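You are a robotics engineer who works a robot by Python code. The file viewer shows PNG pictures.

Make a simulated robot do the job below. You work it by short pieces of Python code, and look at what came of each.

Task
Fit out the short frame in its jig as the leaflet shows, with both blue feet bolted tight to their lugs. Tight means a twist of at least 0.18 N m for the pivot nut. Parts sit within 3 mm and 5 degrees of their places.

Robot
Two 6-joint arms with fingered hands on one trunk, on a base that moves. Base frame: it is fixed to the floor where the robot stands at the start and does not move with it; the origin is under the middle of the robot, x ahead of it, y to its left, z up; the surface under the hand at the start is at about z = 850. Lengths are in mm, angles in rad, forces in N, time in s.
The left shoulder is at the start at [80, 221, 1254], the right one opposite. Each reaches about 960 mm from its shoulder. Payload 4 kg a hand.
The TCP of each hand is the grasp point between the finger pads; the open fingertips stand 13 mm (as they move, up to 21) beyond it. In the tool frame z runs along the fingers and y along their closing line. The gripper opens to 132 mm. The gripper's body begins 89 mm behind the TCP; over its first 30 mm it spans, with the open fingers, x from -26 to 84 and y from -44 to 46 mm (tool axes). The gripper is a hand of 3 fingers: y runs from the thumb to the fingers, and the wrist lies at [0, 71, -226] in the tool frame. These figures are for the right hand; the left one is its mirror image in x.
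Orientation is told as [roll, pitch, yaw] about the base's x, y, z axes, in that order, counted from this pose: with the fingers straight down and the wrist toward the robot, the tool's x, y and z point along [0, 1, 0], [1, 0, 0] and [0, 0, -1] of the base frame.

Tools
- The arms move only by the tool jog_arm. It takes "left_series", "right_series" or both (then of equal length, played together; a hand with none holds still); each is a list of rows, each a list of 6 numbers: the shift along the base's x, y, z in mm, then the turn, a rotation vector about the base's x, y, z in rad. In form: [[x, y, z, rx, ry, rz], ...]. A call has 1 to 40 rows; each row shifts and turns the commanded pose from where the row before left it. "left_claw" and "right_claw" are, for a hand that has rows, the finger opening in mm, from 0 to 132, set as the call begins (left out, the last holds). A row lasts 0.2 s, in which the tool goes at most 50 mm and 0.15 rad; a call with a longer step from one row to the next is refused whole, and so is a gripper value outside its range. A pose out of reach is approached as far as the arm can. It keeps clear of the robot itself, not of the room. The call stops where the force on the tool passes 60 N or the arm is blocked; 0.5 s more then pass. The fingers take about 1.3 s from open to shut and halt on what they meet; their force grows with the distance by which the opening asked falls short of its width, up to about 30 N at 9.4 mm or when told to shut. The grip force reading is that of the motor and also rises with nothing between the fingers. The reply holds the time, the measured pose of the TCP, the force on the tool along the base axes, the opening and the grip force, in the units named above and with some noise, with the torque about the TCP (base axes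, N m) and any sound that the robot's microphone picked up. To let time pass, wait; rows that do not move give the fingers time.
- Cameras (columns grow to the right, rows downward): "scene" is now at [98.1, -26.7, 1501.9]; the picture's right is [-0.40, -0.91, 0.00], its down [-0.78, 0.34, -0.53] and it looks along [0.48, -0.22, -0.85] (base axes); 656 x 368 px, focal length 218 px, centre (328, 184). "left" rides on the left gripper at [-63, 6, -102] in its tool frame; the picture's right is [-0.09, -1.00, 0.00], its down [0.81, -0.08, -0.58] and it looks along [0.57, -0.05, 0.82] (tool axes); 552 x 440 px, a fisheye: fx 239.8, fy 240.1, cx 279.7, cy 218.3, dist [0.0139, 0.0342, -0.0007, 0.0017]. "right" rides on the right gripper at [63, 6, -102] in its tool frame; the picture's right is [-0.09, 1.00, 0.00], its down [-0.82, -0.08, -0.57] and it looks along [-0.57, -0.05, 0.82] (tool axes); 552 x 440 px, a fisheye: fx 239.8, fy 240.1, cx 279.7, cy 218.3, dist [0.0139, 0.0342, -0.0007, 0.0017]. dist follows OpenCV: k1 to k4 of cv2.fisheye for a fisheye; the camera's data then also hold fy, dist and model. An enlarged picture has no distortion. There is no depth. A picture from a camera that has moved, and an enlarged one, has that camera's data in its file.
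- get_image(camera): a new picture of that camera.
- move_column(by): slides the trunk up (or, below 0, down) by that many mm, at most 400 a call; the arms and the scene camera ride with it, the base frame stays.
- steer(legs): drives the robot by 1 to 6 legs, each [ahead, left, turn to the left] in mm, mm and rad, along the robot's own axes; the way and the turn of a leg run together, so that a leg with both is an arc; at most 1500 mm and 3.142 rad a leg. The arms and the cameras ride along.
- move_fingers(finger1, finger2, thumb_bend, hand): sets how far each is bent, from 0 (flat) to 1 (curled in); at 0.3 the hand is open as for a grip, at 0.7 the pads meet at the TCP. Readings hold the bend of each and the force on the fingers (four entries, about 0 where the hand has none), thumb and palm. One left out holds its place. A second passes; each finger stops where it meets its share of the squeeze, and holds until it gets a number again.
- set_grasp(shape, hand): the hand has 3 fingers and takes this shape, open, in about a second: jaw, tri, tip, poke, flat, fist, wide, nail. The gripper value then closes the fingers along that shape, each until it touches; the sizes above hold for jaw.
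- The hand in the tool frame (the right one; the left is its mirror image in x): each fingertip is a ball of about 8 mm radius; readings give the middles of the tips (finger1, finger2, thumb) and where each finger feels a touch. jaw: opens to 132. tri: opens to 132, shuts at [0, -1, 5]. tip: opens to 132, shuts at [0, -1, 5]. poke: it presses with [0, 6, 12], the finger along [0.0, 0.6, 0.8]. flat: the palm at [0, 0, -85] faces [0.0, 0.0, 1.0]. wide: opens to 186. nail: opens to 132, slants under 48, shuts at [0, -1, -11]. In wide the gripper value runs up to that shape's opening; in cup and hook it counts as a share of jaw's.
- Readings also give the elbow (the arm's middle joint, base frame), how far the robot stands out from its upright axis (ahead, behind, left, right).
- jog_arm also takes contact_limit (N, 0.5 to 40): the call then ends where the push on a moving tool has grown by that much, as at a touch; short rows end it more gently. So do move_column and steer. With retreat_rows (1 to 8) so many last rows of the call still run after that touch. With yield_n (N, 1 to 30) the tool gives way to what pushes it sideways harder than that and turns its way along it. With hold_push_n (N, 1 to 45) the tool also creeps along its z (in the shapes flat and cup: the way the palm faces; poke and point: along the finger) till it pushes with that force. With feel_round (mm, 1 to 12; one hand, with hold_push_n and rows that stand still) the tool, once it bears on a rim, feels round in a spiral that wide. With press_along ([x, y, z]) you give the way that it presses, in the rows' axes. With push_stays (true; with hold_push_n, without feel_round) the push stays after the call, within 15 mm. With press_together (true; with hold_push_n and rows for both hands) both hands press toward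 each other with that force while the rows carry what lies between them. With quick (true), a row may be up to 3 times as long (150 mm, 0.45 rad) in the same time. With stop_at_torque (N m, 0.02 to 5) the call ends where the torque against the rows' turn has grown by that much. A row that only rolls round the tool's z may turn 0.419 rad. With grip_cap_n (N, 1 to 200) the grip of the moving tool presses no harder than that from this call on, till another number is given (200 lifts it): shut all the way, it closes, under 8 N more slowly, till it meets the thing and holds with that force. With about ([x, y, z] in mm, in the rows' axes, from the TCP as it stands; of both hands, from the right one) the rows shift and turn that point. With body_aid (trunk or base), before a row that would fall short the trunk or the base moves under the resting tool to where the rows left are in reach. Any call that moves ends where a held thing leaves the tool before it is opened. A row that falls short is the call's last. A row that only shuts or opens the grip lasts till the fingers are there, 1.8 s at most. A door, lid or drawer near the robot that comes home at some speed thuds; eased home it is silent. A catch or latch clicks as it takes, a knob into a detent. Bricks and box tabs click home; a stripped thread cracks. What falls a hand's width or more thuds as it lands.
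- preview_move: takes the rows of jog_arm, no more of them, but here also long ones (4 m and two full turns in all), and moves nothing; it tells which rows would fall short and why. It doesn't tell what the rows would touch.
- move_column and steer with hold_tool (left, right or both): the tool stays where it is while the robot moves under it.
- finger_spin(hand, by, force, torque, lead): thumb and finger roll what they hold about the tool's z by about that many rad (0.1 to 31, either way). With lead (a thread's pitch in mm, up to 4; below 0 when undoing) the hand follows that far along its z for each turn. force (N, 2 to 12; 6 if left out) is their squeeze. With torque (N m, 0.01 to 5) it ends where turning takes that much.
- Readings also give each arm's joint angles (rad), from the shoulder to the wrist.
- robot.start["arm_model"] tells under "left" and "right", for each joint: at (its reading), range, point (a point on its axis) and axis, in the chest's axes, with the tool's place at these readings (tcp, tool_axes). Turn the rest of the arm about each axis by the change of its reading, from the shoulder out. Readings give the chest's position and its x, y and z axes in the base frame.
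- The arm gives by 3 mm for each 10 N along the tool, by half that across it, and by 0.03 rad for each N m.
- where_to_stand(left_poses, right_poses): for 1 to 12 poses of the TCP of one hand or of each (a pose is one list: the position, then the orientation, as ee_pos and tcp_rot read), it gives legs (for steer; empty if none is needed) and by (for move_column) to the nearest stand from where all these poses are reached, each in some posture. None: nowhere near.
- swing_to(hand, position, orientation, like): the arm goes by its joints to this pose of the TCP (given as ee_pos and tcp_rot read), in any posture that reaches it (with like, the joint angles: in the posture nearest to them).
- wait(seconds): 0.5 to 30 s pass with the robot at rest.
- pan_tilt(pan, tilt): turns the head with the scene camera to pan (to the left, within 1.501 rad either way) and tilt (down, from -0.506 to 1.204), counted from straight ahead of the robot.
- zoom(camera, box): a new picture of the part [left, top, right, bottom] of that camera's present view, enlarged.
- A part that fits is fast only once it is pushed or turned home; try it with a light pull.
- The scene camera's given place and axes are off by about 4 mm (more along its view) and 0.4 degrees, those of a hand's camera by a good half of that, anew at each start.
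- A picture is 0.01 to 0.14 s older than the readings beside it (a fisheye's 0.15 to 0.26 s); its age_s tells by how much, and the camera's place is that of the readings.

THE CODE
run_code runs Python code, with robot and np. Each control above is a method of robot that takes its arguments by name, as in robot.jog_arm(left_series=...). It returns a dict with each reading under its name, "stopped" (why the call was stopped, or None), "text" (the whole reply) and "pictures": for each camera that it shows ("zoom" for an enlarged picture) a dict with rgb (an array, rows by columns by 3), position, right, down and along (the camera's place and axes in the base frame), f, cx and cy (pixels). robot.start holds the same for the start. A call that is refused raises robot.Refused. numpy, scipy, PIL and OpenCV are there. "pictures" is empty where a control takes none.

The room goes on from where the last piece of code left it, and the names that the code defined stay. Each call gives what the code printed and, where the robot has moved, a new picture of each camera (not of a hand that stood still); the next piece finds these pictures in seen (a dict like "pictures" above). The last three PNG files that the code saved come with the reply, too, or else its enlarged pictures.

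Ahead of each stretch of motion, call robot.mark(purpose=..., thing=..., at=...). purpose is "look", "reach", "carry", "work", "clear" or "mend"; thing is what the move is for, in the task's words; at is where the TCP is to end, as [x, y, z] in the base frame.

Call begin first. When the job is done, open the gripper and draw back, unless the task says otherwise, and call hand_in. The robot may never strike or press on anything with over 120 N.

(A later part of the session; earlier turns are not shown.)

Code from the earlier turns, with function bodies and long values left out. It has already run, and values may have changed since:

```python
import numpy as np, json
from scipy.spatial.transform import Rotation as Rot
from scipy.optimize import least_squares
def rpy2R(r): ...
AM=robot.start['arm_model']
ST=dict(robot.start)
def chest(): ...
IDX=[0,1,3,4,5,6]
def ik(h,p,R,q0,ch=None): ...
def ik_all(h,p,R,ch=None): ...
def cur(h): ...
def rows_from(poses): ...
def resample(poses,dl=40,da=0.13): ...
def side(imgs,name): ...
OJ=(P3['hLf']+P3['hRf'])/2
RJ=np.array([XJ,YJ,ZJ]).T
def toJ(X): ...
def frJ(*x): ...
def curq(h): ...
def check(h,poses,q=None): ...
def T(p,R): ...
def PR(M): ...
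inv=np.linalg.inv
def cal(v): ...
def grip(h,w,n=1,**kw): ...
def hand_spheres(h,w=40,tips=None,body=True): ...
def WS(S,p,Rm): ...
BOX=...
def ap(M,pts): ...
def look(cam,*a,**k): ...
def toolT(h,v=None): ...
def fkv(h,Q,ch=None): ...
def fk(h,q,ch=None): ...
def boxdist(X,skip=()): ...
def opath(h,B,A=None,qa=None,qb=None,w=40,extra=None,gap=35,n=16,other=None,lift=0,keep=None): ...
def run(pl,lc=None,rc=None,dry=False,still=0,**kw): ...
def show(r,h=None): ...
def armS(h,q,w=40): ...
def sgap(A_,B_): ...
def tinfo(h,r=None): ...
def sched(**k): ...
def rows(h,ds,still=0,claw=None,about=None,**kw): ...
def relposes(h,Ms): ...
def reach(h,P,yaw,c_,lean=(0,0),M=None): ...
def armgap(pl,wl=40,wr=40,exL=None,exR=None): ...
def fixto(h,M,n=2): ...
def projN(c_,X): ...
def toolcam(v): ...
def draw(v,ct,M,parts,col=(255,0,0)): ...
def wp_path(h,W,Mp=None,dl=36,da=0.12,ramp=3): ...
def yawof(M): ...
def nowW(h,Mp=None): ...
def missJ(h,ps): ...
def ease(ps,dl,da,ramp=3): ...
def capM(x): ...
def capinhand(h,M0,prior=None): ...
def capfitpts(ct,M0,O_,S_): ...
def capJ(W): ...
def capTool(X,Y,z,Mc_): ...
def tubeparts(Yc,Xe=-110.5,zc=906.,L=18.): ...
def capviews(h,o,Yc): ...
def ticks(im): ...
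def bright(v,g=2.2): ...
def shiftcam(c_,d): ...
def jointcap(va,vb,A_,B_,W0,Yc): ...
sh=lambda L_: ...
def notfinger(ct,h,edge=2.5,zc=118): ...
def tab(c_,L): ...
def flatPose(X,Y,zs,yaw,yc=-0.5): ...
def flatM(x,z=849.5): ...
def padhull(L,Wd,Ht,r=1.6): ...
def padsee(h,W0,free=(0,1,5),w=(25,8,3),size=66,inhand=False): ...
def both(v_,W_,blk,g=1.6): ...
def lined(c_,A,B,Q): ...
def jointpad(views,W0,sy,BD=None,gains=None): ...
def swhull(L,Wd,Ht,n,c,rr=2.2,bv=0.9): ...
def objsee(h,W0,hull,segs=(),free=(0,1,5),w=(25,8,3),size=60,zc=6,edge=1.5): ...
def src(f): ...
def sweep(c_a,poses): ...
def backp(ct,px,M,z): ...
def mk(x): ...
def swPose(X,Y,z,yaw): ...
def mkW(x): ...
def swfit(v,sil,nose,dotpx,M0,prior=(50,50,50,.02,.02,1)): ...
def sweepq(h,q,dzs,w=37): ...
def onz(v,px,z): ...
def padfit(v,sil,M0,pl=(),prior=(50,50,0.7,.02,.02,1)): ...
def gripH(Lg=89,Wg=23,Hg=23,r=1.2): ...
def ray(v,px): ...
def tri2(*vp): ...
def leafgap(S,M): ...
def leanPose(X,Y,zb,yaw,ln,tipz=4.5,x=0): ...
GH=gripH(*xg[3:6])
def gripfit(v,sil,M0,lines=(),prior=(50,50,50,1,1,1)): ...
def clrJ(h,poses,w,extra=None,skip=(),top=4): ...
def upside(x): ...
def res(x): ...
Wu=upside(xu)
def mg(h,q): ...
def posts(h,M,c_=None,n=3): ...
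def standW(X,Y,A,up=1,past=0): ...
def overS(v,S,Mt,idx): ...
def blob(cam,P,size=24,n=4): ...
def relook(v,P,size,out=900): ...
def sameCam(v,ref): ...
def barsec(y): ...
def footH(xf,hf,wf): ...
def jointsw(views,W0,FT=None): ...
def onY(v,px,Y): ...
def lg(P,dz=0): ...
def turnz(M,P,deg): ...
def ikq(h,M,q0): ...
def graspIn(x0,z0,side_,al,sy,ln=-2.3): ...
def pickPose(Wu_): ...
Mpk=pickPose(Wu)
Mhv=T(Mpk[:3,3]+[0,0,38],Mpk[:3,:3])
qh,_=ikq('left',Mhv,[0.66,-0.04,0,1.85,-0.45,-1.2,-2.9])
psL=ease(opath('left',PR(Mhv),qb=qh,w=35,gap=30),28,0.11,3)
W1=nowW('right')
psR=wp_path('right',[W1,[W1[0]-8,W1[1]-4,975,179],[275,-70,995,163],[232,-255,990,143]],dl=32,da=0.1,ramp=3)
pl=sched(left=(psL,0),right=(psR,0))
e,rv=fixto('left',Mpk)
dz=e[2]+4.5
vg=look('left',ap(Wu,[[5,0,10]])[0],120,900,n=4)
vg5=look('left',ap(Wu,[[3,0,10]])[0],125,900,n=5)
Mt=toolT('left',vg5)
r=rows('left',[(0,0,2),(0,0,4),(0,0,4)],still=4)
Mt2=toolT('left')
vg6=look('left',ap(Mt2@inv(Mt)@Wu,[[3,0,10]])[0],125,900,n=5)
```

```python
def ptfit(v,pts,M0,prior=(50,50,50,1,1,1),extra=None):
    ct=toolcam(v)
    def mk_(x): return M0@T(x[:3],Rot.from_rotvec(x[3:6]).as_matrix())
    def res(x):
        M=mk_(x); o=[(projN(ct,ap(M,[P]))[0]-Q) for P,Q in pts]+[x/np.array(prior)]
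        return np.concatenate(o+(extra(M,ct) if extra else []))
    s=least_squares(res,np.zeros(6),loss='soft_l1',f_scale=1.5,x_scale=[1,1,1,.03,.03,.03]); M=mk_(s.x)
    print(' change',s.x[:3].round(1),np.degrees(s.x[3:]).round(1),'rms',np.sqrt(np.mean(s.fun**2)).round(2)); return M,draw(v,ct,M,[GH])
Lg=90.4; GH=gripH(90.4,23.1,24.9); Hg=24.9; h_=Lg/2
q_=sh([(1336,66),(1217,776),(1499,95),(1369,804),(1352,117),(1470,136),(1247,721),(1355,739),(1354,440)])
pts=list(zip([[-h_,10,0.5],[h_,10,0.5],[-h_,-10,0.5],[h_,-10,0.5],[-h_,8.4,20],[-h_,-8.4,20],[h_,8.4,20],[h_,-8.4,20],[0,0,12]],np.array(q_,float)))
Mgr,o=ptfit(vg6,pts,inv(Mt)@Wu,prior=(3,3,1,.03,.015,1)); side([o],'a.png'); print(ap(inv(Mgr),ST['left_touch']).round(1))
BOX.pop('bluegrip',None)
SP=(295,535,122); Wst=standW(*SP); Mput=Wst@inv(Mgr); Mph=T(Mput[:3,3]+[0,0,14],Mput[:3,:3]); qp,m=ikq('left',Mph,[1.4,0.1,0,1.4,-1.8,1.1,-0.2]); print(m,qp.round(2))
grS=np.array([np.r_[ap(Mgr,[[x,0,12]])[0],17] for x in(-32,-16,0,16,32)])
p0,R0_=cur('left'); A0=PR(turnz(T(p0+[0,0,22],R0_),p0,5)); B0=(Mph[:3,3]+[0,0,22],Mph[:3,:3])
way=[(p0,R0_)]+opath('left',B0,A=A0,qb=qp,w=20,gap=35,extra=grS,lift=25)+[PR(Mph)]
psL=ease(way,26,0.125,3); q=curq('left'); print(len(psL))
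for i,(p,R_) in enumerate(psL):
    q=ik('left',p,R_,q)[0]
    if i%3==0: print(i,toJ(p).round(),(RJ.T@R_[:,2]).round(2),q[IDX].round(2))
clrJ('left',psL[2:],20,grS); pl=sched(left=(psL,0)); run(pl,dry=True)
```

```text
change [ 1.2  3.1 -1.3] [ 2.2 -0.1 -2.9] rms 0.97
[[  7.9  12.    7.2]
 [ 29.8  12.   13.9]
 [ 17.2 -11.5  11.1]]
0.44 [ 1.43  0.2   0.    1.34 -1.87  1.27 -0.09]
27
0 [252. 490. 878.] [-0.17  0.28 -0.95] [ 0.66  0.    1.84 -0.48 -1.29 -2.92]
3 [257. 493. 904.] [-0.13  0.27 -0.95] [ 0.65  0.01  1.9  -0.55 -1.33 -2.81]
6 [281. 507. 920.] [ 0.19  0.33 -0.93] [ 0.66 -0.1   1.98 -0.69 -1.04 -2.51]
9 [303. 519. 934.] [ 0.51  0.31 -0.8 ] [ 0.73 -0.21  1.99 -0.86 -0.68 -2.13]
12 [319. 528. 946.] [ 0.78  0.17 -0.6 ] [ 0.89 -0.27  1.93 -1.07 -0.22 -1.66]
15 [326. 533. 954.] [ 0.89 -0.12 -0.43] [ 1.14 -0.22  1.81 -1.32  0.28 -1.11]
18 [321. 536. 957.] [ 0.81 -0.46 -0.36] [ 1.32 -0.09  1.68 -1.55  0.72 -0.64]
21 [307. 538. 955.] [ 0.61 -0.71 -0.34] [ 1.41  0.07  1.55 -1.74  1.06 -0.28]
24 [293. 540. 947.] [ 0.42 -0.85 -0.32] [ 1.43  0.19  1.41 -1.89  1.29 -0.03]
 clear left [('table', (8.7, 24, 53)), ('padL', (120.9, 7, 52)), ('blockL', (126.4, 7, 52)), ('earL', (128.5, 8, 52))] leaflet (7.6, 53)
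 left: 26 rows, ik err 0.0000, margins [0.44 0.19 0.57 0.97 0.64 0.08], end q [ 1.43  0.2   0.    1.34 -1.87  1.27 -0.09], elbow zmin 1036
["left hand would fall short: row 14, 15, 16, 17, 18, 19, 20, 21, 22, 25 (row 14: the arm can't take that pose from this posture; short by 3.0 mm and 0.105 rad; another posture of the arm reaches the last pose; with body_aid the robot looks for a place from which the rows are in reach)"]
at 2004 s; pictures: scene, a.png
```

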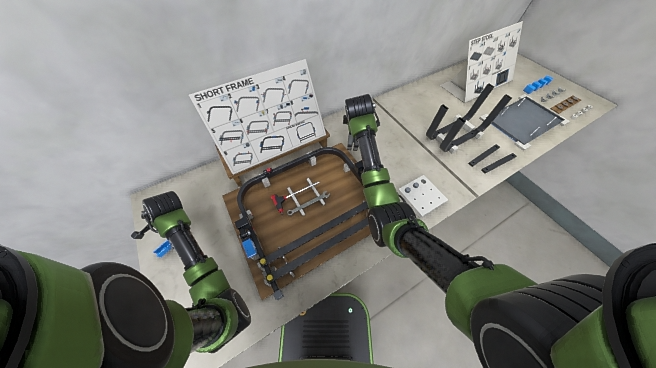

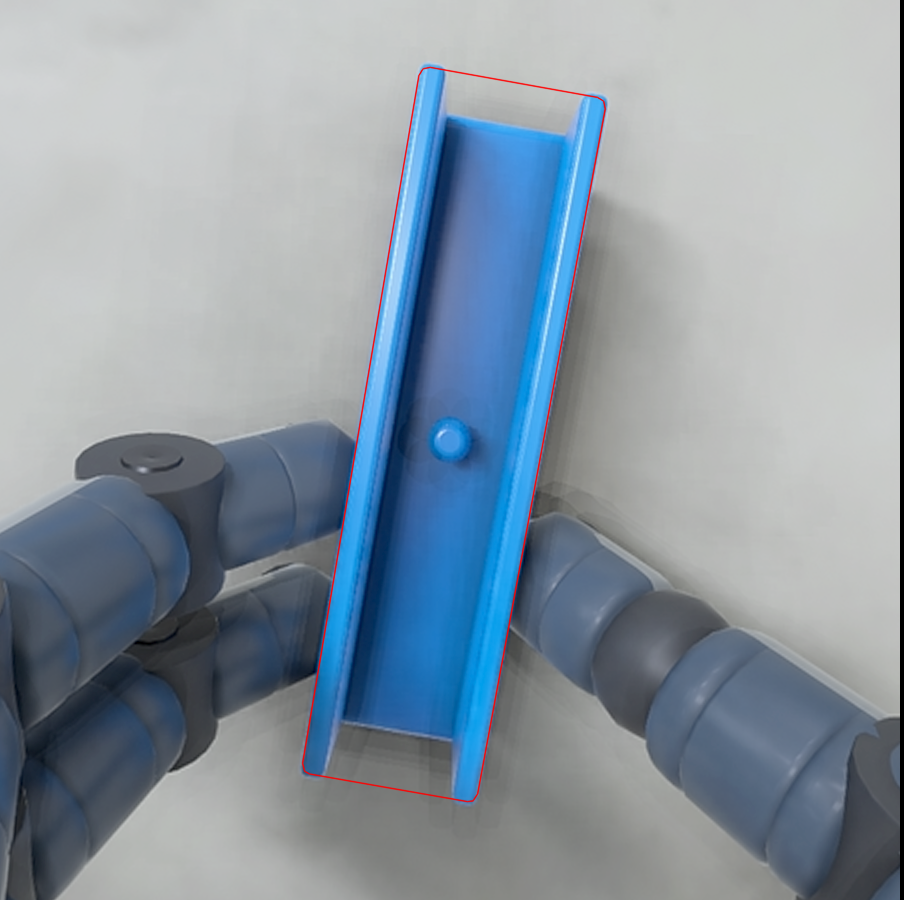

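```python
def jline(h,qa,qb,n=21):
    Q=np.array([np.array(qa)[IDX]*(1-s)+np.array(qb)[IDX]*s for s in np.linspace(0,1,n)]); p,R,e,w=fkv(h,Q); return [(p[i],R[i]) for i in range(n)],e
for za,zb in((45,35),(60,40),(70,55)):
    MA=turnz(T(p0+[0,0,za],R0_),p0,10); MB=T(Mput[:3,3]+[0,0,zb],Mput[:3,:3])
    qa,ma=ikq('left',MA,curq('left')); qb,mb=ikq('left',MB,qp); ps,el=jline('left',qa,qb); print(za,zb,ma,mb,[toJ(p).round().tolist() for p,_ in ps[::4]],el[:,2].min()); clrJ('left',ps,20,grS,top=2)
# can the rows cross with the forearm and the roll held still?
qa=np.array([1.0,-0.15,0,1.85,-1.2,-0.5,-1.4]); 
def testcross(dq,n):
    qm=np.array([1.0,-0.2,0,1.9,-1.2,-dq*n/2,-1.4]); qn=qm.copy(); qn[5]=dq*n/2
    M1=fk('left',qm); w1=opath('left',(M1[0],M1[1]),A=A0,qb=qm,w=20,gap=35); ps=ease([(p0,R0_)]+w1,26,0.125,1)+jline('left',qm,qn,n+1)[0][1:]
    tx=robot.preview_move(left_series=rows_from(ps))['text']; print(dq,n,len(ps),[l[:200] for l in tx.split('\n') if 'short' in l] or 'ok')
for dq,n in((0.14,7),(0.14,8),(0.07,12)): testcross(dq,n)
```

```text
45 35 0.18 0.44 [[252.0, 490.0, 923.0], [355.0, 598.0, 960.0], [424.0, 650.0, 1026.0], [446.0, 628.0, 1044.0], [401.0, 576.0, 999.0], [293.0, 540.0, 949.0]] 1041.1862092627027
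 clear left [('table', (29.7, 20, 53)), ('wall', (101.6, 13, 53))] leaflet (-64.9, 53)
60 40 0.15 0.44 [[252.0, 490.0, 938.0], [355.0, 600.0, 975.0], [424.0, 655.0, 1042.0], [447.0, 631.0, 1059.0], [403.0, 578.0, 1009.0], [293.0, 540.0, 954.0]] 1042.0034590045884
 clear left [('table', (34.7, 20, 53)), ('wall', (100.4, 13, 53))] leaflet (-59.0, 53)
70 55 0.14 0.44 [[252.0, 490.0, 948.0], [356.0, 602.0, 989.0], [424.0, 656.0, 1061.0], [447.0, 631.0, 1081.0], [403.0, 576.0, 1028.0], [293.0, 540.0, 969.0]] 1042.6475567986267
 clear left [('table', (49.7, 20, 53)), ('wall', (98.8, 13, 53))] leaflet (-48.9, 53)
0.14 7 21 ["left hand would fall short: row 17, 18, 19, 20 (row 17: the arm can't take that pose from this posture; short by 18.0 mm and 0.087 rad; another posture of the arm reaches the last pose; with body_aid "]
0.14 8 22 ["left hand would fall short: row 17, 18, 19, 20, 21 (row 17: the arm can't take that pose from this posture; short by 4.0 mm and 0.017 rad; another posture of the arm reaches the last pose; with body_a"]
0.07 12 26 ["left hand would fall short: row 20, 21 (row 20: the arm can't take that pose from this posture; short by 13.0 mm and 0.052 rad; another posture of the arm reaches the last pose; with body_aid the robo"]
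at 2004 s; pictures: scene
```

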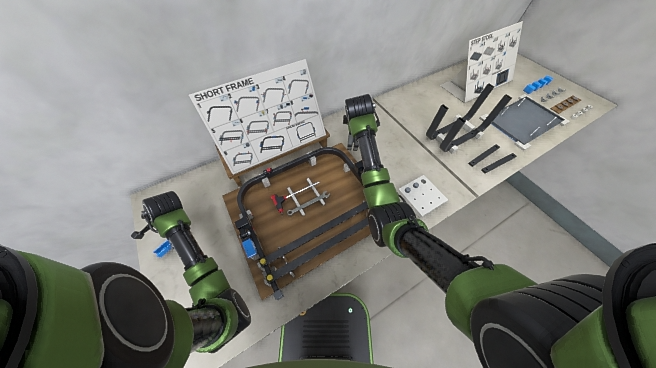

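```python
from scipy.spatial.transform import Rotation as Rot
def toRPY(M):
    R0ref=rpy2R([0,0,0]); a=Rot.from_matrix(M[:3,:3]@R0ref.T).as_euler('xyz'); assert np.abs(rpy2R(a)-M[:3,:3]).max()<1e-6; return a.round(4).tolist()
def splitway(h,way,lim=0.45):
    fine=resample(way,6,0.03); q=curq(h); Q=[]
    for p,R_ in fine: q=ik(h,p,R_,q)[0]; Q.append(q)
    Q=np.array(Q); s=np.where(np.abs(Q[:,5])<lim)[0]; i,j=s[0]-1,s[-1]+1
    return fine[:i+1],fine[j:],Q[i],Q[j]
w1,w2,qa,qb=splitway('left',way); ps,el=jline('left',qa,qb); print(qa.round(2),qb.round(2),[toJ(p).round().tolist() for p,_ in ps[::4]]); clrJ('left',ps,20,grS,top=2)
ps1=ease(w1,28,0.13,2); pl=sched(left=(ps1,0))
robot.mark(purpose="mend", thing="blue grip", at=Mput[:3,3].round(1).tolist())
r=run(pl); print(ST['left_finger forces'])
r=show(robot.swing_to(hand='left',position=w2[0][0].round(1).tolist(),orientation=toRPY(T(*w2[0])),like=qb.round(3).tolist()),'left'); print(r['text'][:300]); tinfo('left',r)
```

```text
[ 0.79 -0.24  0.    1.97 -0.94 -0.48 -1.93] [ 1.22 -0.18  0.    1.76 -1.41  0.46 -0.92] [[311.0, 524.0, 940.0], [328.0, 538.0, 955.0], [338.0, 546.0, 965.0], [342.0, 546.0, 969.0], [337.0, 542.0, 965.0], [325.0, 534.0, 956.0]]
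 clear left [('table', (46.0, 0, 53)), ('padL', (122.7, 0, 52))] leaflet (-1.9, 53)
 left: 11 rows, ik err 0.0000, margins [1.08 0.22 0.57 1.92 0.64 0.08], end q [ 0.79 -0.24  0.    1.97 -0.94 -0.48 -1.93], elbow zmin 1036
t=2007.0 stop=None
 left J[309.6, 523.2, 939.3] F(J)[-0.1, -0.1, -1.0] T(J)[-0.0, 0.01, 0.0] w 16.7 gf 9.6 q [0.79, -0.24, 1.98, -0.91, -0.5, -1.96]
  >> stops so far: 1
  left J [309.6 523.2 939.3]  miss(J) [-1.5 -0.8 -0.3] rot miss [-0. 11.  5.]
[5.1, 5.4, 0.0, 0.0, 10.3, 0.0]
Traceback (most recent call last):
  File "code732", line 13, in <module>
    r=show(robot.swing_to(hand='left',position=w2[0][0].round(1).tolist(),orientation=toRPY(T(*w2[0])),like=qb.round(3).tolist()),'left'); print(r['text'][:300]); tinfo('left',r)
                                                                                      ~~~~~^^^^^^^^^^^
  File "code732", line 3, in toRPY
    R0ref=rpy2R([0,0,0]); a=Rot.from_matrix(M[:3,:3]@R0ref.T).as_euler('xyz'); assert np.abs(rpy2R(a)-M[:3,:3]).max()<1e-6; return a.round(4).tolist()
                                                                                      ^^^^^^^^^^^^^^^^^^^^^^^^^^^^^^^^^^^^
AssertionError
at 2007 s; pictures: scene, left
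```

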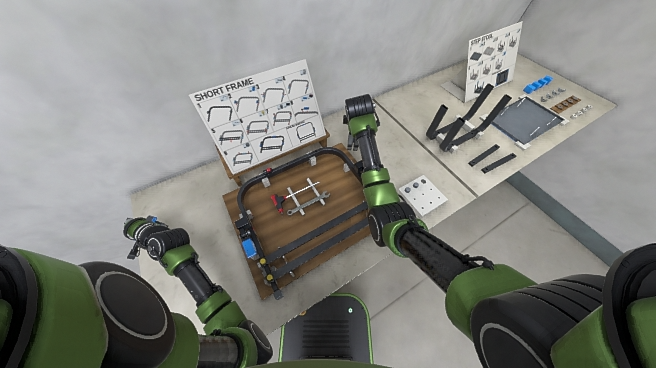

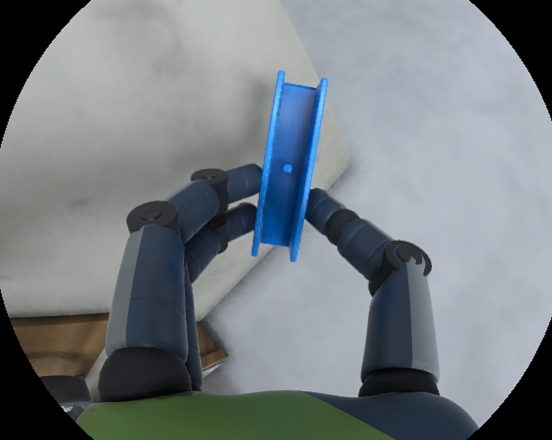

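```python
def toRPY(M):
    a=Rot.from_matrix(M[:3,:3]@rpy2R([0,0,0]).T).as_euler('xyz'); assert np.abs(rpy2R(a)-M[:3,:3]).max()<2e-3,np.abs(rpy2R(a)-M[:3,:3]).max(); return a.round(4).tolist()
print(toRPY(T(*cur('left'))),ST['left_tcp_rot'],toRPY(T(*w2[0])))
r=show(robot.swing_to(hand='left',position=w2[0][0].round(1).tolist(),orientation=toRPY(T(*w2[0])),like=qb.round(3).tolist()),'left'); tinfo('left',r)
Mt=toolT('left'); vg7=look('left',ap(Mt@Mgr,[[3,0,10]])[0],125,900,n=4); side([ticks(bright(vg7,1.0)),draw(vg7,toolcam(vg7),Mgr,[GH])],'a.png')
```

```text
[0.351, 0.695, -2.363] [0.351, 0.695, -2.363] [1.0636, 0.6325, -2.311]
Traceback (most recent call last):
  File "code733", line 4, in <module>
    r=show(robot.swing_to(hand='left',position=w2[0][0].round(1).tolist(),orientation=toRPY(T(*w2[0])),like=qb.round(3).tolist()),'left'); tinfo('left',r)
           ~~~~~~~~~~~~~~^^^^^^^^^^^^^^^^^^^^^^^^^^^^^^^^^^^^^^^^^^^^^^^^^^^^^^^^^^^^^^^^^^^^^^^^^^^^^^^^^^^^^^^^^^^^^^^^^^^^^^^^
Refused: it found no way there; nothing moved
at 2007 s; pictures: scene
```

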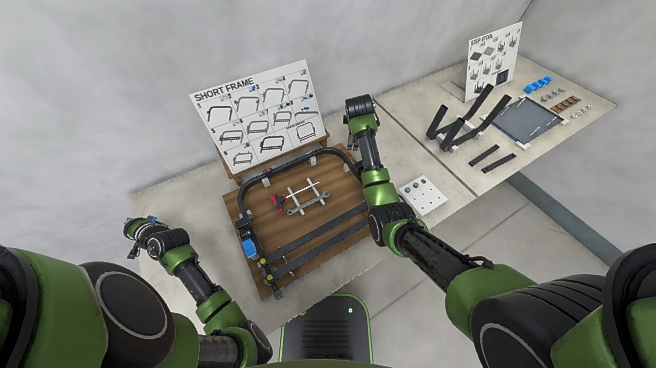

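```python
import time
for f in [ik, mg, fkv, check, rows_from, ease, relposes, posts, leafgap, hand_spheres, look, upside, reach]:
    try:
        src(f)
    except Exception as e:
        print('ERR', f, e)
print(BOX)
print(IDX, [np.round(r,2).tolist() for r in np.array(AM['left']['range'])])
print(np.round(Mgr,3))
```

```text
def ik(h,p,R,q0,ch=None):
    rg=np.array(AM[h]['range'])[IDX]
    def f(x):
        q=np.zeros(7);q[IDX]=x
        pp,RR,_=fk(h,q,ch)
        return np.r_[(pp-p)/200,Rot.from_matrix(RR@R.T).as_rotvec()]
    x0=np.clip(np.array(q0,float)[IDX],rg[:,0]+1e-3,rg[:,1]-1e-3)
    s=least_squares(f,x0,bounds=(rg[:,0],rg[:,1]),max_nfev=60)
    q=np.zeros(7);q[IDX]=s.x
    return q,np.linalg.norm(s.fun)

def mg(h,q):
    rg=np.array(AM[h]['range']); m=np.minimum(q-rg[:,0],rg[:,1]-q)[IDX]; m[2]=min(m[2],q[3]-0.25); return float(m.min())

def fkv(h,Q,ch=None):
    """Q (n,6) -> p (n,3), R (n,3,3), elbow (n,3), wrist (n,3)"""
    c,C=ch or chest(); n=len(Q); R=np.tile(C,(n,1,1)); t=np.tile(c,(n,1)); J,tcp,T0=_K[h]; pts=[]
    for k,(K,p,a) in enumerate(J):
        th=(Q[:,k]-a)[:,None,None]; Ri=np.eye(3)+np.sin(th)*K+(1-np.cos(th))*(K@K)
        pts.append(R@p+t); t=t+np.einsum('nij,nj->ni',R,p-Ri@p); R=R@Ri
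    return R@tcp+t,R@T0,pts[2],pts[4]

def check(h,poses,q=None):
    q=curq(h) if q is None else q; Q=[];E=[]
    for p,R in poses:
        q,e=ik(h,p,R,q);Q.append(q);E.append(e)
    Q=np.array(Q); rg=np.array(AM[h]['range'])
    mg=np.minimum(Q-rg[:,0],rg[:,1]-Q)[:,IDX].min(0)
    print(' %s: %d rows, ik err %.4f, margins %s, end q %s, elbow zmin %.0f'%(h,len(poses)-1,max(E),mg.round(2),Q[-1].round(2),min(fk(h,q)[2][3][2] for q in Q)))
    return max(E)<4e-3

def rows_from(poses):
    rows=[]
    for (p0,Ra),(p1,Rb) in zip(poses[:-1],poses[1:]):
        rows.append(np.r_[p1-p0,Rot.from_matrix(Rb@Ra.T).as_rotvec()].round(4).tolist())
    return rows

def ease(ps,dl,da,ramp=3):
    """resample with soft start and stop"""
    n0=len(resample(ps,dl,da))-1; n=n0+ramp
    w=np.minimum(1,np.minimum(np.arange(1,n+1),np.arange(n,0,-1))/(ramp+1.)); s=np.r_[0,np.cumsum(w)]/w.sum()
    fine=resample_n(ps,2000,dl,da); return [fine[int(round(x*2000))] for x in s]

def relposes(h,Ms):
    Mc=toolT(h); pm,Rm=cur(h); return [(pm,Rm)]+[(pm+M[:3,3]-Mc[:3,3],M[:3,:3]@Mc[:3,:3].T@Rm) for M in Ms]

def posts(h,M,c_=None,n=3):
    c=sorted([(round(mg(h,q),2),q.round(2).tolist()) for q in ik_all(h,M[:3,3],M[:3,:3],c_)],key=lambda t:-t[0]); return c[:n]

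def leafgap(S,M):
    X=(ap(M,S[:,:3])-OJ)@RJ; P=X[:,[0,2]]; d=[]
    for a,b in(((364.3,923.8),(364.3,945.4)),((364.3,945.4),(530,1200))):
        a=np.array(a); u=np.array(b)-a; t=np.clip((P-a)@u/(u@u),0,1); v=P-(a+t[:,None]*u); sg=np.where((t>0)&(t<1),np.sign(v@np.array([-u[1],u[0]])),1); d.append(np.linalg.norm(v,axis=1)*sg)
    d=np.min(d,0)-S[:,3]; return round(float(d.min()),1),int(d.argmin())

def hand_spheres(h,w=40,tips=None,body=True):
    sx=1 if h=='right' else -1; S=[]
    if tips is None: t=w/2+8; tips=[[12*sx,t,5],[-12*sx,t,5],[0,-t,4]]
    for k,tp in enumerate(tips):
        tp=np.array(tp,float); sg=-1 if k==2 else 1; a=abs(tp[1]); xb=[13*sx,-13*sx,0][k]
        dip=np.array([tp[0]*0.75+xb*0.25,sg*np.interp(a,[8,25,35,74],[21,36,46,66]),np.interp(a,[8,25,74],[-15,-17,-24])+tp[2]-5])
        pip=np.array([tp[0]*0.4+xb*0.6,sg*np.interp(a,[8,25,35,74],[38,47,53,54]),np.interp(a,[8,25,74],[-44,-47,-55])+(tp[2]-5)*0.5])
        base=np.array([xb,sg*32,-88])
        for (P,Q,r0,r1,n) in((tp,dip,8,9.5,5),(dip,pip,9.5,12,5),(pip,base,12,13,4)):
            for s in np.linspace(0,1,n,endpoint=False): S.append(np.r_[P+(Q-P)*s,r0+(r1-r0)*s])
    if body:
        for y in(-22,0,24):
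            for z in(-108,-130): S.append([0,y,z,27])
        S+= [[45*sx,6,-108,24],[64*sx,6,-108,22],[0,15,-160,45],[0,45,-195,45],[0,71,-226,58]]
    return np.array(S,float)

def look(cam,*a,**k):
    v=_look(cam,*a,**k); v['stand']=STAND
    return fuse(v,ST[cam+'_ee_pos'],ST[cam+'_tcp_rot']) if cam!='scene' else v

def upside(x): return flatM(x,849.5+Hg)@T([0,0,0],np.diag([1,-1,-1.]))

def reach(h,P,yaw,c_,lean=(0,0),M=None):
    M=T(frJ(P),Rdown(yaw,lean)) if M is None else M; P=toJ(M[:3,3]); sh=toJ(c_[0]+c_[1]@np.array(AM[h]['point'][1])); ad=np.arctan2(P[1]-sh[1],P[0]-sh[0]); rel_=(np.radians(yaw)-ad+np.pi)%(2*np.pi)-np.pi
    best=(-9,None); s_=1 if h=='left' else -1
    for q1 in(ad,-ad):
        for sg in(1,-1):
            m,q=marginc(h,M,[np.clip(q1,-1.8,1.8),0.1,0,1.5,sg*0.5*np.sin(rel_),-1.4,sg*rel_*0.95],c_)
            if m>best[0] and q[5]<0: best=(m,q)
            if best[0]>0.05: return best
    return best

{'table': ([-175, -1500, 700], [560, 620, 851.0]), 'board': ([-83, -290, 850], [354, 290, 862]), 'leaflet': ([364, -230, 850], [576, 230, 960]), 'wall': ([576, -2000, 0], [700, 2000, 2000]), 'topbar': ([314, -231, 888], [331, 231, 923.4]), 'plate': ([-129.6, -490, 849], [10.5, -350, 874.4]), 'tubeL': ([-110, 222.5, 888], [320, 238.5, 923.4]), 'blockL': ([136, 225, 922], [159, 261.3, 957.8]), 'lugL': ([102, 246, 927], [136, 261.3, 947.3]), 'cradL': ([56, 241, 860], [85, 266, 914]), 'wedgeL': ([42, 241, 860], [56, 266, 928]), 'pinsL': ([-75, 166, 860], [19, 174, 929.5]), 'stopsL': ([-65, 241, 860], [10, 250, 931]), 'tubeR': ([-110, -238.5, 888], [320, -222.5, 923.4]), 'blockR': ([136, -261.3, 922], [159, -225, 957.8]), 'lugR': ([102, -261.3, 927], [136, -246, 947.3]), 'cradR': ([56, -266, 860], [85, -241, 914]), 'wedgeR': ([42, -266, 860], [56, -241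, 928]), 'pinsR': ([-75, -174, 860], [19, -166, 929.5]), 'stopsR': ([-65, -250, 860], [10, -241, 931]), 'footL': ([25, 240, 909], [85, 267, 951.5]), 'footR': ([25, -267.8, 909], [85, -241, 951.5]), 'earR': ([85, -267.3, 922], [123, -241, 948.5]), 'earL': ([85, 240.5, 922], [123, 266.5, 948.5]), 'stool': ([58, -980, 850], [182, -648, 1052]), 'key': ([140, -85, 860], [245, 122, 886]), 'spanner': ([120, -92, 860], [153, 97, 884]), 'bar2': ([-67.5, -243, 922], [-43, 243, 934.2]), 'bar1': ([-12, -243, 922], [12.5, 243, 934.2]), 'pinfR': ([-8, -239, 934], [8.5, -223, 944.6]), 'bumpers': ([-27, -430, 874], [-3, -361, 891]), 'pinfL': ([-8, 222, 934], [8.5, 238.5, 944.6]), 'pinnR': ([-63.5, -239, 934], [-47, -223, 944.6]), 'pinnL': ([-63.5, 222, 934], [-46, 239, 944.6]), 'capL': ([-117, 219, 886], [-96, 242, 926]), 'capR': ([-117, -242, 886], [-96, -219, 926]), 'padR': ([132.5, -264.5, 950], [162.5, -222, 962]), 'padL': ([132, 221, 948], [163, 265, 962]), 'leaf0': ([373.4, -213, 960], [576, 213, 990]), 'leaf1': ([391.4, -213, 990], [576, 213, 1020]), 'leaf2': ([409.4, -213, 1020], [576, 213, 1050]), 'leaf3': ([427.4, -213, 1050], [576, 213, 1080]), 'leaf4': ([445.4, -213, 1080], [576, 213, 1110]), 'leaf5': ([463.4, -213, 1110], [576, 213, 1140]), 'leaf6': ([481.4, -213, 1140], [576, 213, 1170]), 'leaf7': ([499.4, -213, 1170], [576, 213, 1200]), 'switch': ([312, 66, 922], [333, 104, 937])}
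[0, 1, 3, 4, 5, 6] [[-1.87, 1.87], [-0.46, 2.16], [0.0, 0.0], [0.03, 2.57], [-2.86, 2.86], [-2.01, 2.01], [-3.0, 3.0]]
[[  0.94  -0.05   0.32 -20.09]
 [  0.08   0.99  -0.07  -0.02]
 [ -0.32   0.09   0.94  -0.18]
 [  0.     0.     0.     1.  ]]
at 2007 s; pictures: none, as the robot has not moved
```

```python
from PIL import Image
for c in ['scene','left','right']:
    r=robot.get_image(camera=c); P=r['pictures'][c]
    im=Image.fromarray(P['rgb']); im=im.resize((im.width*2,im.height*2),Image.LANCZOS); im.save(f'v_{c}.png')
print(r['text'])
```

```text
taken
at 2007 s; pictures: v_scene.png, v_left.png, v_right.png
```

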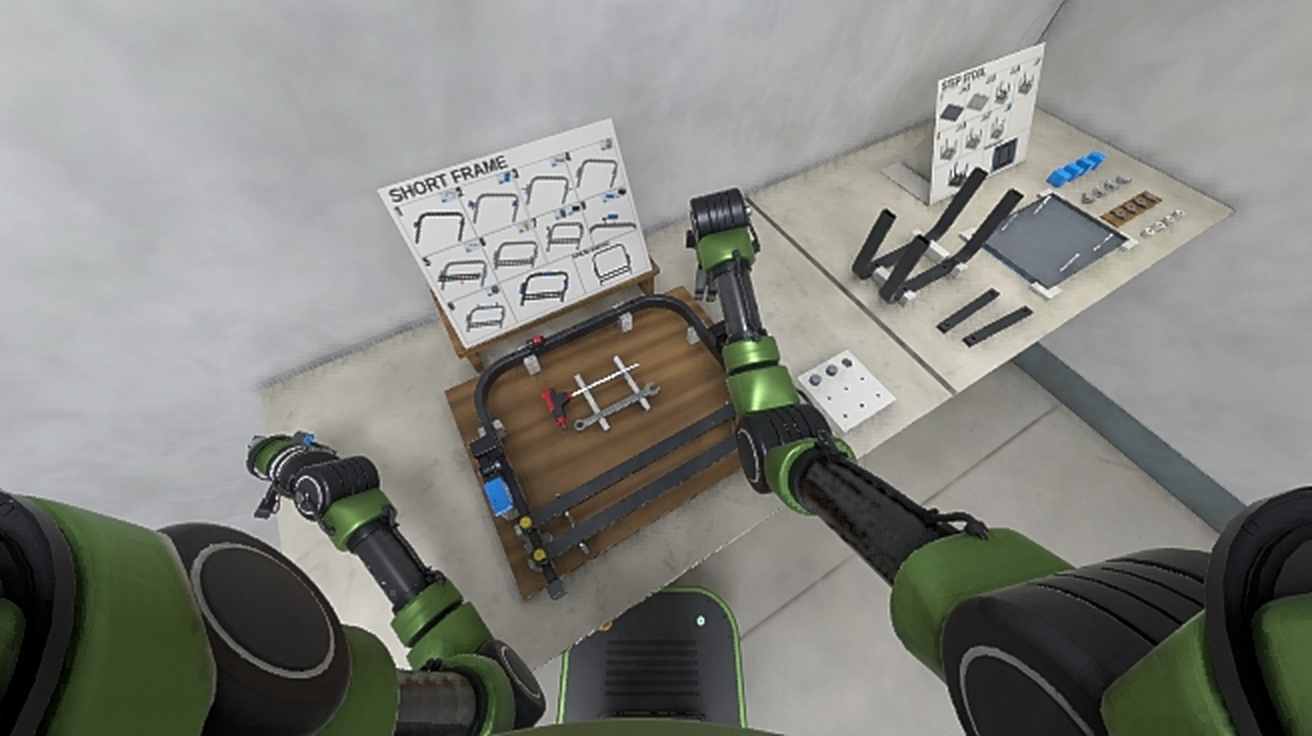

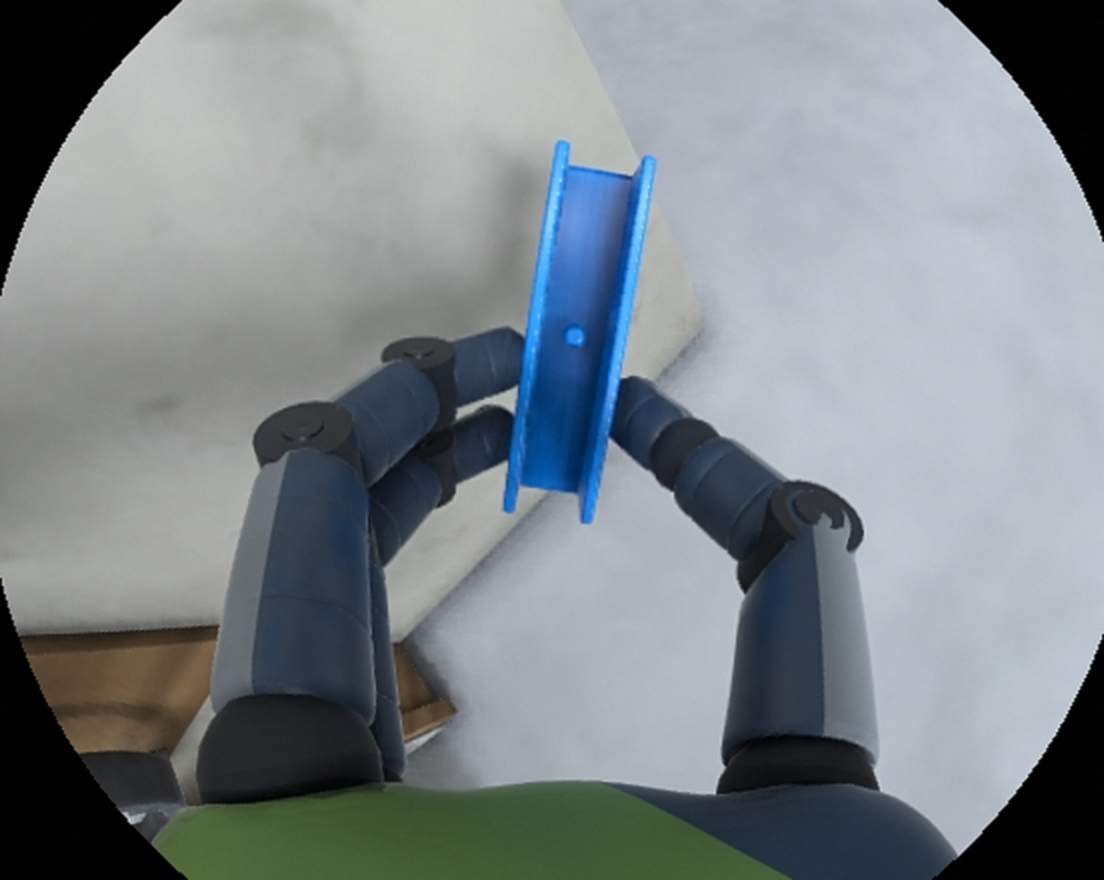

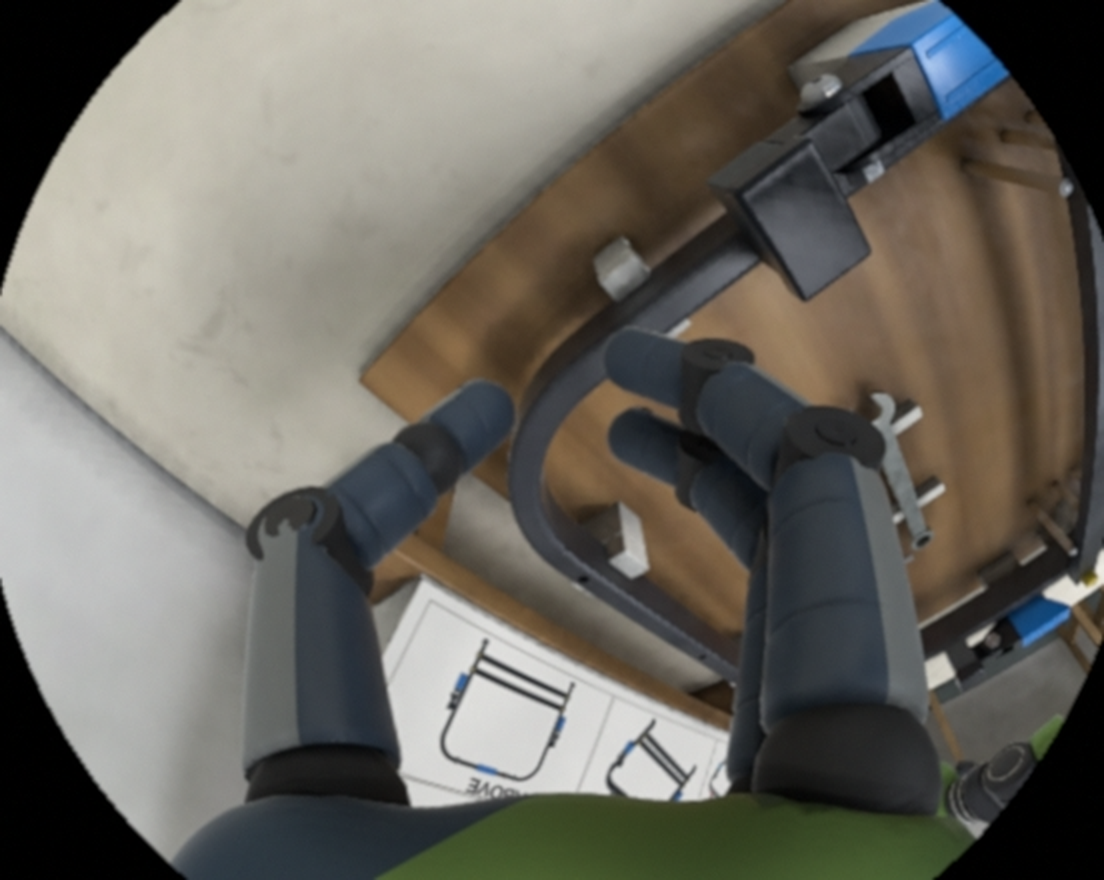

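```python
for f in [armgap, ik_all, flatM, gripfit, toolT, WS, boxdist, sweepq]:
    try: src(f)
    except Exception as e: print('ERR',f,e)
c_=chest()
for sy in(1,-1):
  for flip in (1,-1):
    Rm=RJ@np.c_[[0,flip,0],np.cross([0,0,1],[0,flip,0]),[0,0,1]]
    Wf=T(frJ([322.4,0,902]),Rm)
    M=Wf@graspIn(-11,15,1,0,sy)
    print('sy',sy,'part+x along Y*',flip,'yaw',round(yawof(M[:3,:3]) if True else 0,1),posts('right',M,c_,4))
print(curq('left').round(2),curq('right').round(2))
print('shoulders',[toJ(c_[0]+c_[1]@np.array(AM[h]['point'][1])).round() for h in('left','right')])
Mi=inv(Mgr); print('left tips in part frame',[ap(Mi,np.array([t]))[0].round(1) for t in ([-12,19.5,5],[12,19.5,5],[0,-19.5,4])])
print(ST['left_fingertips'],ST['left_finger forces'])
```

```text
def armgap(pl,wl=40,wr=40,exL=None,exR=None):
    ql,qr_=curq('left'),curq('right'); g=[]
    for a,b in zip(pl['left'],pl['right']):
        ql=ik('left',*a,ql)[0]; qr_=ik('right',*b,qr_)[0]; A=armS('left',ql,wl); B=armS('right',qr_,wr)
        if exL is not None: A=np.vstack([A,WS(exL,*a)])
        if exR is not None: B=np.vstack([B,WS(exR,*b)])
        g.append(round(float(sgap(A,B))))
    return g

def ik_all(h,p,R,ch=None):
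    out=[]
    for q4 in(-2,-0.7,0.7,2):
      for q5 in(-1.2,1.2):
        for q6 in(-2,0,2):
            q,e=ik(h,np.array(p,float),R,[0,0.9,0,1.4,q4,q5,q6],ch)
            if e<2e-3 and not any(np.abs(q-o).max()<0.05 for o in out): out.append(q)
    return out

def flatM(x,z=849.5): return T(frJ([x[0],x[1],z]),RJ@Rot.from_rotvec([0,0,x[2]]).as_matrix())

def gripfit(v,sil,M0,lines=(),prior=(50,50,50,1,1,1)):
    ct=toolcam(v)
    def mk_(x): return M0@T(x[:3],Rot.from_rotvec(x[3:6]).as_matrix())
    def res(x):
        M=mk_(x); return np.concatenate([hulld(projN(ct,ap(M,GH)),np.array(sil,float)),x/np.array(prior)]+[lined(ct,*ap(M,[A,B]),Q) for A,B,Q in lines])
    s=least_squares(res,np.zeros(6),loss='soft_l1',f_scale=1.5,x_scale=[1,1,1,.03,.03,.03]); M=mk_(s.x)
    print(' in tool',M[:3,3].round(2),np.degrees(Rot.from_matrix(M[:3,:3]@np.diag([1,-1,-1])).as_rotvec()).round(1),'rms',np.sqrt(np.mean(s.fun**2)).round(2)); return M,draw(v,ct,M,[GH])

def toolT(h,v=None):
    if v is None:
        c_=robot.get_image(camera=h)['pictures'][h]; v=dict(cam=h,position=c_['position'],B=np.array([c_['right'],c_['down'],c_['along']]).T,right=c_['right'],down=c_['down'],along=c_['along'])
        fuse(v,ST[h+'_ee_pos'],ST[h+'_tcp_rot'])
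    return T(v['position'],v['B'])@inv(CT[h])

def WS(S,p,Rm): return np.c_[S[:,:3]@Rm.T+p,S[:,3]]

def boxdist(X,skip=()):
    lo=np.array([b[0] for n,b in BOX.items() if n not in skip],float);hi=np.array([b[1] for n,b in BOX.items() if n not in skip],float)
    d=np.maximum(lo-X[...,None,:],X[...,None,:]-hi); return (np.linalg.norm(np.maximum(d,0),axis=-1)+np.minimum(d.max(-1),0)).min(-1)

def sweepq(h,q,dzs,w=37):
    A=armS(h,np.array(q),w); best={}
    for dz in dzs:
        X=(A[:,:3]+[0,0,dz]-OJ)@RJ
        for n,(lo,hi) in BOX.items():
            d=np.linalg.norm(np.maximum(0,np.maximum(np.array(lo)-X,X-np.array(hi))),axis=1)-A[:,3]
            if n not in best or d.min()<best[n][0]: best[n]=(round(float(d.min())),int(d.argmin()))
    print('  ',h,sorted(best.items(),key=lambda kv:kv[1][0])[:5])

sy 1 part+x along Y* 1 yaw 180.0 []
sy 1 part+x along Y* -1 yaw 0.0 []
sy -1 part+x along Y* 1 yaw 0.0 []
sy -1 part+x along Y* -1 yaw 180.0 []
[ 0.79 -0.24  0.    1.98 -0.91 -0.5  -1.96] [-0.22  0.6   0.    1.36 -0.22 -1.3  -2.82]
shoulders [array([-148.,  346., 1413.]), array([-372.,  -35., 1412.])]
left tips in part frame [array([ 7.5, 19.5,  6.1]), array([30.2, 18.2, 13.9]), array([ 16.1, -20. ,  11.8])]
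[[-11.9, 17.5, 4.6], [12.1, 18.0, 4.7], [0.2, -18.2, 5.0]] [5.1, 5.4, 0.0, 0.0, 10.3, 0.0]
at 2007 s; pictures: none, as the robot has not moved
```

```python
c_=chest()
def Wfin(flip,z=902,X=322.4,Y=0): return T(frJ([X,Y,z]),RJ@np.c_[[0,flip,0],np.cross([0,0,1],[0,flip,0]),[0,0,1]])
for dz in (0,-50):
  cc=(c_[0]+[0,0,dz],c_[1])
  for al in(-35,-25,-15,0,15,25,35):
    M=Wfin(1)@graspIn(-11,15,1,al,1)
    print(dz,'al',al,'R',posts('right',M,cc,3))
for al in(-25,0,25):
    M=Wfin(1)@graspIn(0,15,1,al,1); print('L',al,posts('left',M,c_,3))
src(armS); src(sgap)
```

```text
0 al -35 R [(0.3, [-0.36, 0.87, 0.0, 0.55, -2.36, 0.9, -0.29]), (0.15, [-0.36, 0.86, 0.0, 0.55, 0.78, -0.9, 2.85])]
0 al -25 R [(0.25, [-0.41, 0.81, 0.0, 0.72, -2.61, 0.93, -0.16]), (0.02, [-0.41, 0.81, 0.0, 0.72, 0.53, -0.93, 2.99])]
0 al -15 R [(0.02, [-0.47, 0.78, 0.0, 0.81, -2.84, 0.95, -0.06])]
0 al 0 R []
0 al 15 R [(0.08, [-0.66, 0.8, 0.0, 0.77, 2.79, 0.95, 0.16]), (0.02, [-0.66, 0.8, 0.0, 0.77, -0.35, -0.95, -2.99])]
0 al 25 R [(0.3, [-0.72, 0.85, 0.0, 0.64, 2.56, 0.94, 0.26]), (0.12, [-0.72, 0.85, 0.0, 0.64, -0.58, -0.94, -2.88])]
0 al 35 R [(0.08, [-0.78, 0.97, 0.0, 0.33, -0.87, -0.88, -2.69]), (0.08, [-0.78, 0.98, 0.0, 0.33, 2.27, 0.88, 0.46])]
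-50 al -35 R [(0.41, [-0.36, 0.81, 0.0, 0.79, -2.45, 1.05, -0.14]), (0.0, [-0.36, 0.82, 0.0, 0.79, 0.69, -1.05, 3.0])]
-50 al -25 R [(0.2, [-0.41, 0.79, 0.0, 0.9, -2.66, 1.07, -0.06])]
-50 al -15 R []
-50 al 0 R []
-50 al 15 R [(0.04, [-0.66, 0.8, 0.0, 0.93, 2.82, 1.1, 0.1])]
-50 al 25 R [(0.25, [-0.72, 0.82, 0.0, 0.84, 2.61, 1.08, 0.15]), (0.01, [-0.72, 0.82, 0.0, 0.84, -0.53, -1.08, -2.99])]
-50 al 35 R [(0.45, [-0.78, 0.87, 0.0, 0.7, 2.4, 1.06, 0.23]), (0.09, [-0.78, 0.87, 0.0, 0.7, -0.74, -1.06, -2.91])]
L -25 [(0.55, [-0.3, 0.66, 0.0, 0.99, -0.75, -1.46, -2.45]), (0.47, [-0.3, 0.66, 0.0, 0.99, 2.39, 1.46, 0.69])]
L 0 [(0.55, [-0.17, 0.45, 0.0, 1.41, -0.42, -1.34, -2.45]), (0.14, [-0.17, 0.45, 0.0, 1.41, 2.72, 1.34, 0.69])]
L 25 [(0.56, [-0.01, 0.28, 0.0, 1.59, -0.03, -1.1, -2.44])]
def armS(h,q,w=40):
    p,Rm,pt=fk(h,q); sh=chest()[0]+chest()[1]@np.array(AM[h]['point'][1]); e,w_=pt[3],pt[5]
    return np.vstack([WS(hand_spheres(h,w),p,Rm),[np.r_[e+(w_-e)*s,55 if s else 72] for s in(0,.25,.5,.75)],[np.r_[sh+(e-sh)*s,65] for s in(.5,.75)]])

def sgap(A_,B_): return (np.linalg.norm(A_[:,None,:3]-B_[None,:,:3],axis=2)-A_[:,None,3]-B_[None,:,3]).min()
at 2007 s; pictures: none, as the robot has not moved
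```

```python
from scipy.optimize import least_squares
c_=chest(); qL0,qR0=curq('left'),curq('right')
qRf=np.array([-0.72,0.85,0,0.64,-0.58,-0.94,-2.88])
rgL=np.array(AM['left']['range'])[IDX].copy(); rgR=np.array(AM['right']['range'])[IDX].copy(); rgL[2,0]=rgR[2,0]=0.25
SL=hand_spheres('left',23); SR=hand_spheres('right',50)
def q7(x): q=np.zeros(7); q[IDX]=x; return q
def hsolve(G,x0):
    Rel=Mgr@G
    def f(x):
        a,b=x[:6],x[6:]; pl,Rl,el,wl=[k[0] for k in fkv('left',a[None])]; pr,Rr,er,wr=[k[0] for k in fkv('right',b[None])]
        Mt=T(pl,Rl)@Rel; P=toJ(pl)
        Wl=np.vstack([WS(SL,pl,Rl),np.r_[el,72],np.r_[(el+wl)/2,55]]); Wr=np.vstack([WS(SR,pr,Rr),np.r_[er,72],np.r_[(er+wr)/2,55]]); W=np.vstack([Wl[[0,28,42,45,48,49,50,51,52,53,54]],Wr[[0,28,42,45,48,49,50,51,52,53,54]]])
        D=boxdist((W[:,:3]-OJ)@RJ)-W[:,3]
        return np.concatenate([(pr-Mt[:3,3])/2,Rot.from_matrix(Rr@Mt[:3,:3].T).as_rotvec()*100,(a-qL0[IDX])*0.6,(b-qR0[IDX])*0.4,(b-qRf[IDX])*0.4,
          np.maximum(0,rgL[:,0]+0.3-a)*15,np.maximum(0,a-rgL[:,1]+0.3)*15,np.maximum(0,rgR[:,0]+0.3-b)*15,np.maximum(0,b-rgR[:,1]+0.3)*15,
          [max(0,a[4]+0.45)*15,max(0,b[4]+0.45)*15],np.maximum(0,45-D)/6,[max(0,0-P[0])/20,max(0,P[2]-1020)/90]])
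    s=least_squares(f,x0,max_nfev=80); return s.cost,s.x
rng=np.random.default_rng(0); out=[]
t0=time.time()
for nm,G in(('opp',graspIn(-13,14,1,-25,-1)),('same',graspIn(-24,14,1,25,1))):
    for k in range(12):
        x0=np.r_[qL0[IDX],qR0[IDX]]+rng.normal(0,0.5,12)*np.tile([1,1,1,2,0.5,3],2); x0[4]=-1.3; x0[10]=-1.3; x0[11]=rng.uniform(-2.8,2.8)
        c,x=hsolve(G,x0); out.append((c,nm,x))
out.sort(key=lambda t:t[0]); last=None
for c,nm,x in out:
    if last is not None and abs(c-last)<0.02: continue
    last=c; pl,Rl,_,_=fkv('left',x[None,:6]); print(round(c,2),nm,'P',toJ(pl[0]).round(),'left z',(RJ.T@Rl[0][:,2]).round(2),'y',(RJ.T@Rl[0][:,1]).round(2),x[:6].round(2),x[6:].round(2))
print(time.time()-t0)
```

```text
1.01 same P [ 207.   24. 1023.] left z [-0.08 -1.    0.04] y [-0.56  0.08  0.82] [ 0.26 -0.09  1.88  0.87 -1.17 -1.75] [-0.32  0.85  0.68  0.62 -1.71 -2.7 ]
3.37 opp P [  87.  -74. 1049.] left z [ 0.16 -0.98 -0.11] y [ 0.89  0.19 -0.42] [-0.08 -0.16  1.87  1.74 -1.41  0.52] [ 0.06  0.42  1.31  1.33 -1.69 -2.71]
3.71 opp P [  52.  -53. 1048.] left z [-0.03 -0.97 -0.25] y [ 0.87  0.1  -0.48] [-0.04 -0.16  1.94  1.69 -1.6   0.78] [ 0.11  0.2   1.53  1.38 -1.59 -2.53]
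4.33 opp P [ 162.  136. 1087.] left z [-0.58 -0.81  0.11] y [-0.66  0.55  0.51] [ 0.56  0.04  1.8   1.35 -1.68 -2.39] [-0.39  0.13  1.5   1.9  -1.69  0.48]
5.1 opp P [ 152. -141. 1063.] left z [-0.72 -0.66  0.21] y [-0.17  0.46  0.87] [-0.06  0.46  1.18  1.15 -1.51 -1.98] [ 0.17  0.14  1.46  2.07 -1.71  1.07]
5.34 same P [ 164. -108. 1040.] left z [ 0.39 -0.86 -0.34] y [-0.83 -0.15 -0.54] [-0.49 -0.16  1.97 -1.27 -0.45 -1.06] [ 0.    0.75  0.55  1.69 -1.66  2.14]
6.98 same P [  46.  630. 1147.] left z [-0.07  0.33  0.94] y [ 0.72 -0.64  0.28] [ 1.1  -0.17  1.61 -2.13 -1.72  1.4 ] [-1.57  1.24  0.55  0.29 -1.32  1.42]
8.27 same P [ 203.  336. 1172.] left z [0.31 0.55 0.77] y [-0.28 -0.72  0.63] [-0.09 -0.16  1.86 -1.78 -1.72  1.34] [-1.29  1.24  0.55 -0.41 -1.55  2.17]
9.19 opp P [   1.  592. 1244.] left z [-0.02 -0.33  0.94] y [ 0.84 -0.52 -0.17] [ 1.46 -0.07  1.71 -2.62 -1.79  1.65] [-1.63  1.45  0.52 -0.62 -1.78 -1.64]
9.94 opp P [ 149.  573. 1231.] left z [-0.94  0.26  0.23] y [-0.29 -0.21 -0.94] [ 0.84  0.37  1.42 -2.63 -1.81 -2.71] [-1.65  1.28  0.52 -0.62 -1.79  0.99]
18.27 same P [ -22.   54. 1048.] left z [-0.73 -0.24 -0.64] y [ 0.31  0.72 -0.62] [-0.01 -0.    2.01  1.62 -1.9   2.47] [-1.33 -0.39  1.75 -2.12 -1.71 -0.43]
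67.23 same P [ -28.  570. 1377.] left z [-0.39 -0.09  0.91] y [-0.64 -0.68 -0.34] [ 1.41 -0.3   2.28 -2.93 -0.8  -3.08] [-1.86  1.24  1.02 -1.15 -1.5   2.96]
75.68 opp P [-175.  233.  898.] left z [ 0.54 -0.24  0.81] y [0.05 0.97 0.26] [ 0.47 -0.58  0.76  2.15 -1.94 -2.32] [-0.94 -0.19  2.05  1.12 -1.66  2.35]
77.84 same P [-182.  -61.  936.] left z [-0.37  0.1  -0.92] y [-0.31  0.92  0.22] [-0.96  0.02  2.03  0.12 -1.51 -2.72] [-1.15 -0.65  1.35 -2.14 -1.49  1.38]
81.39 same P [-88. 274. 940.] left z [-0.74 -0.66 -0.14] y [-0.24  0.07  0.97] [ 0.9  -0.42  2.06  0.48 -2.25 -2.71] [-0.97 -0.42  1.91  0.8  -0.9  -1.53]
85.72 same P [-130.    3. 1165.] left z [ 0.48 -0.03 -0.88] y [-0.46  0.84 -0.28] [-1.46  0.21  2.46 -1.09 -1.91 -3.14] [-0.6  -0.38  1.72 -2.91 -1.45  1.77]
159.36 opp P [-222.  172.  854.] left z [-0.09 -0.9  -0.42] y [ 0.82 -0.31  0.48] [ 1.64 -0.95  2.08 -0.35 -1.95 -2.1 ] [-0.48 -0.44  1.01  2.61 -1.73  1.73]
198.32 opp P [-305.  138.  861.] left z [-0.19 -0.45 -0.87] y [ 0.66  0.6  -0.45] [-1.84 -0.78  2.19 -0.52 -0.26 -2.78] [-1.83 -0.26  0.49 -2.79 -1.68  2.75]
441.74 same P [-278.  405.  822.] left z [0.1  0.74 0.67] y [ 0.23 -0.67  0.71] [ 1.38 -0.42  0.27 -2.33 -1.73 -3.27] [ 1.06 -1.41  0.99 -0.65  0.51 -0.12]
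10.421612024307251
at 2007 s; pictures: none, as the robot has not moved
```

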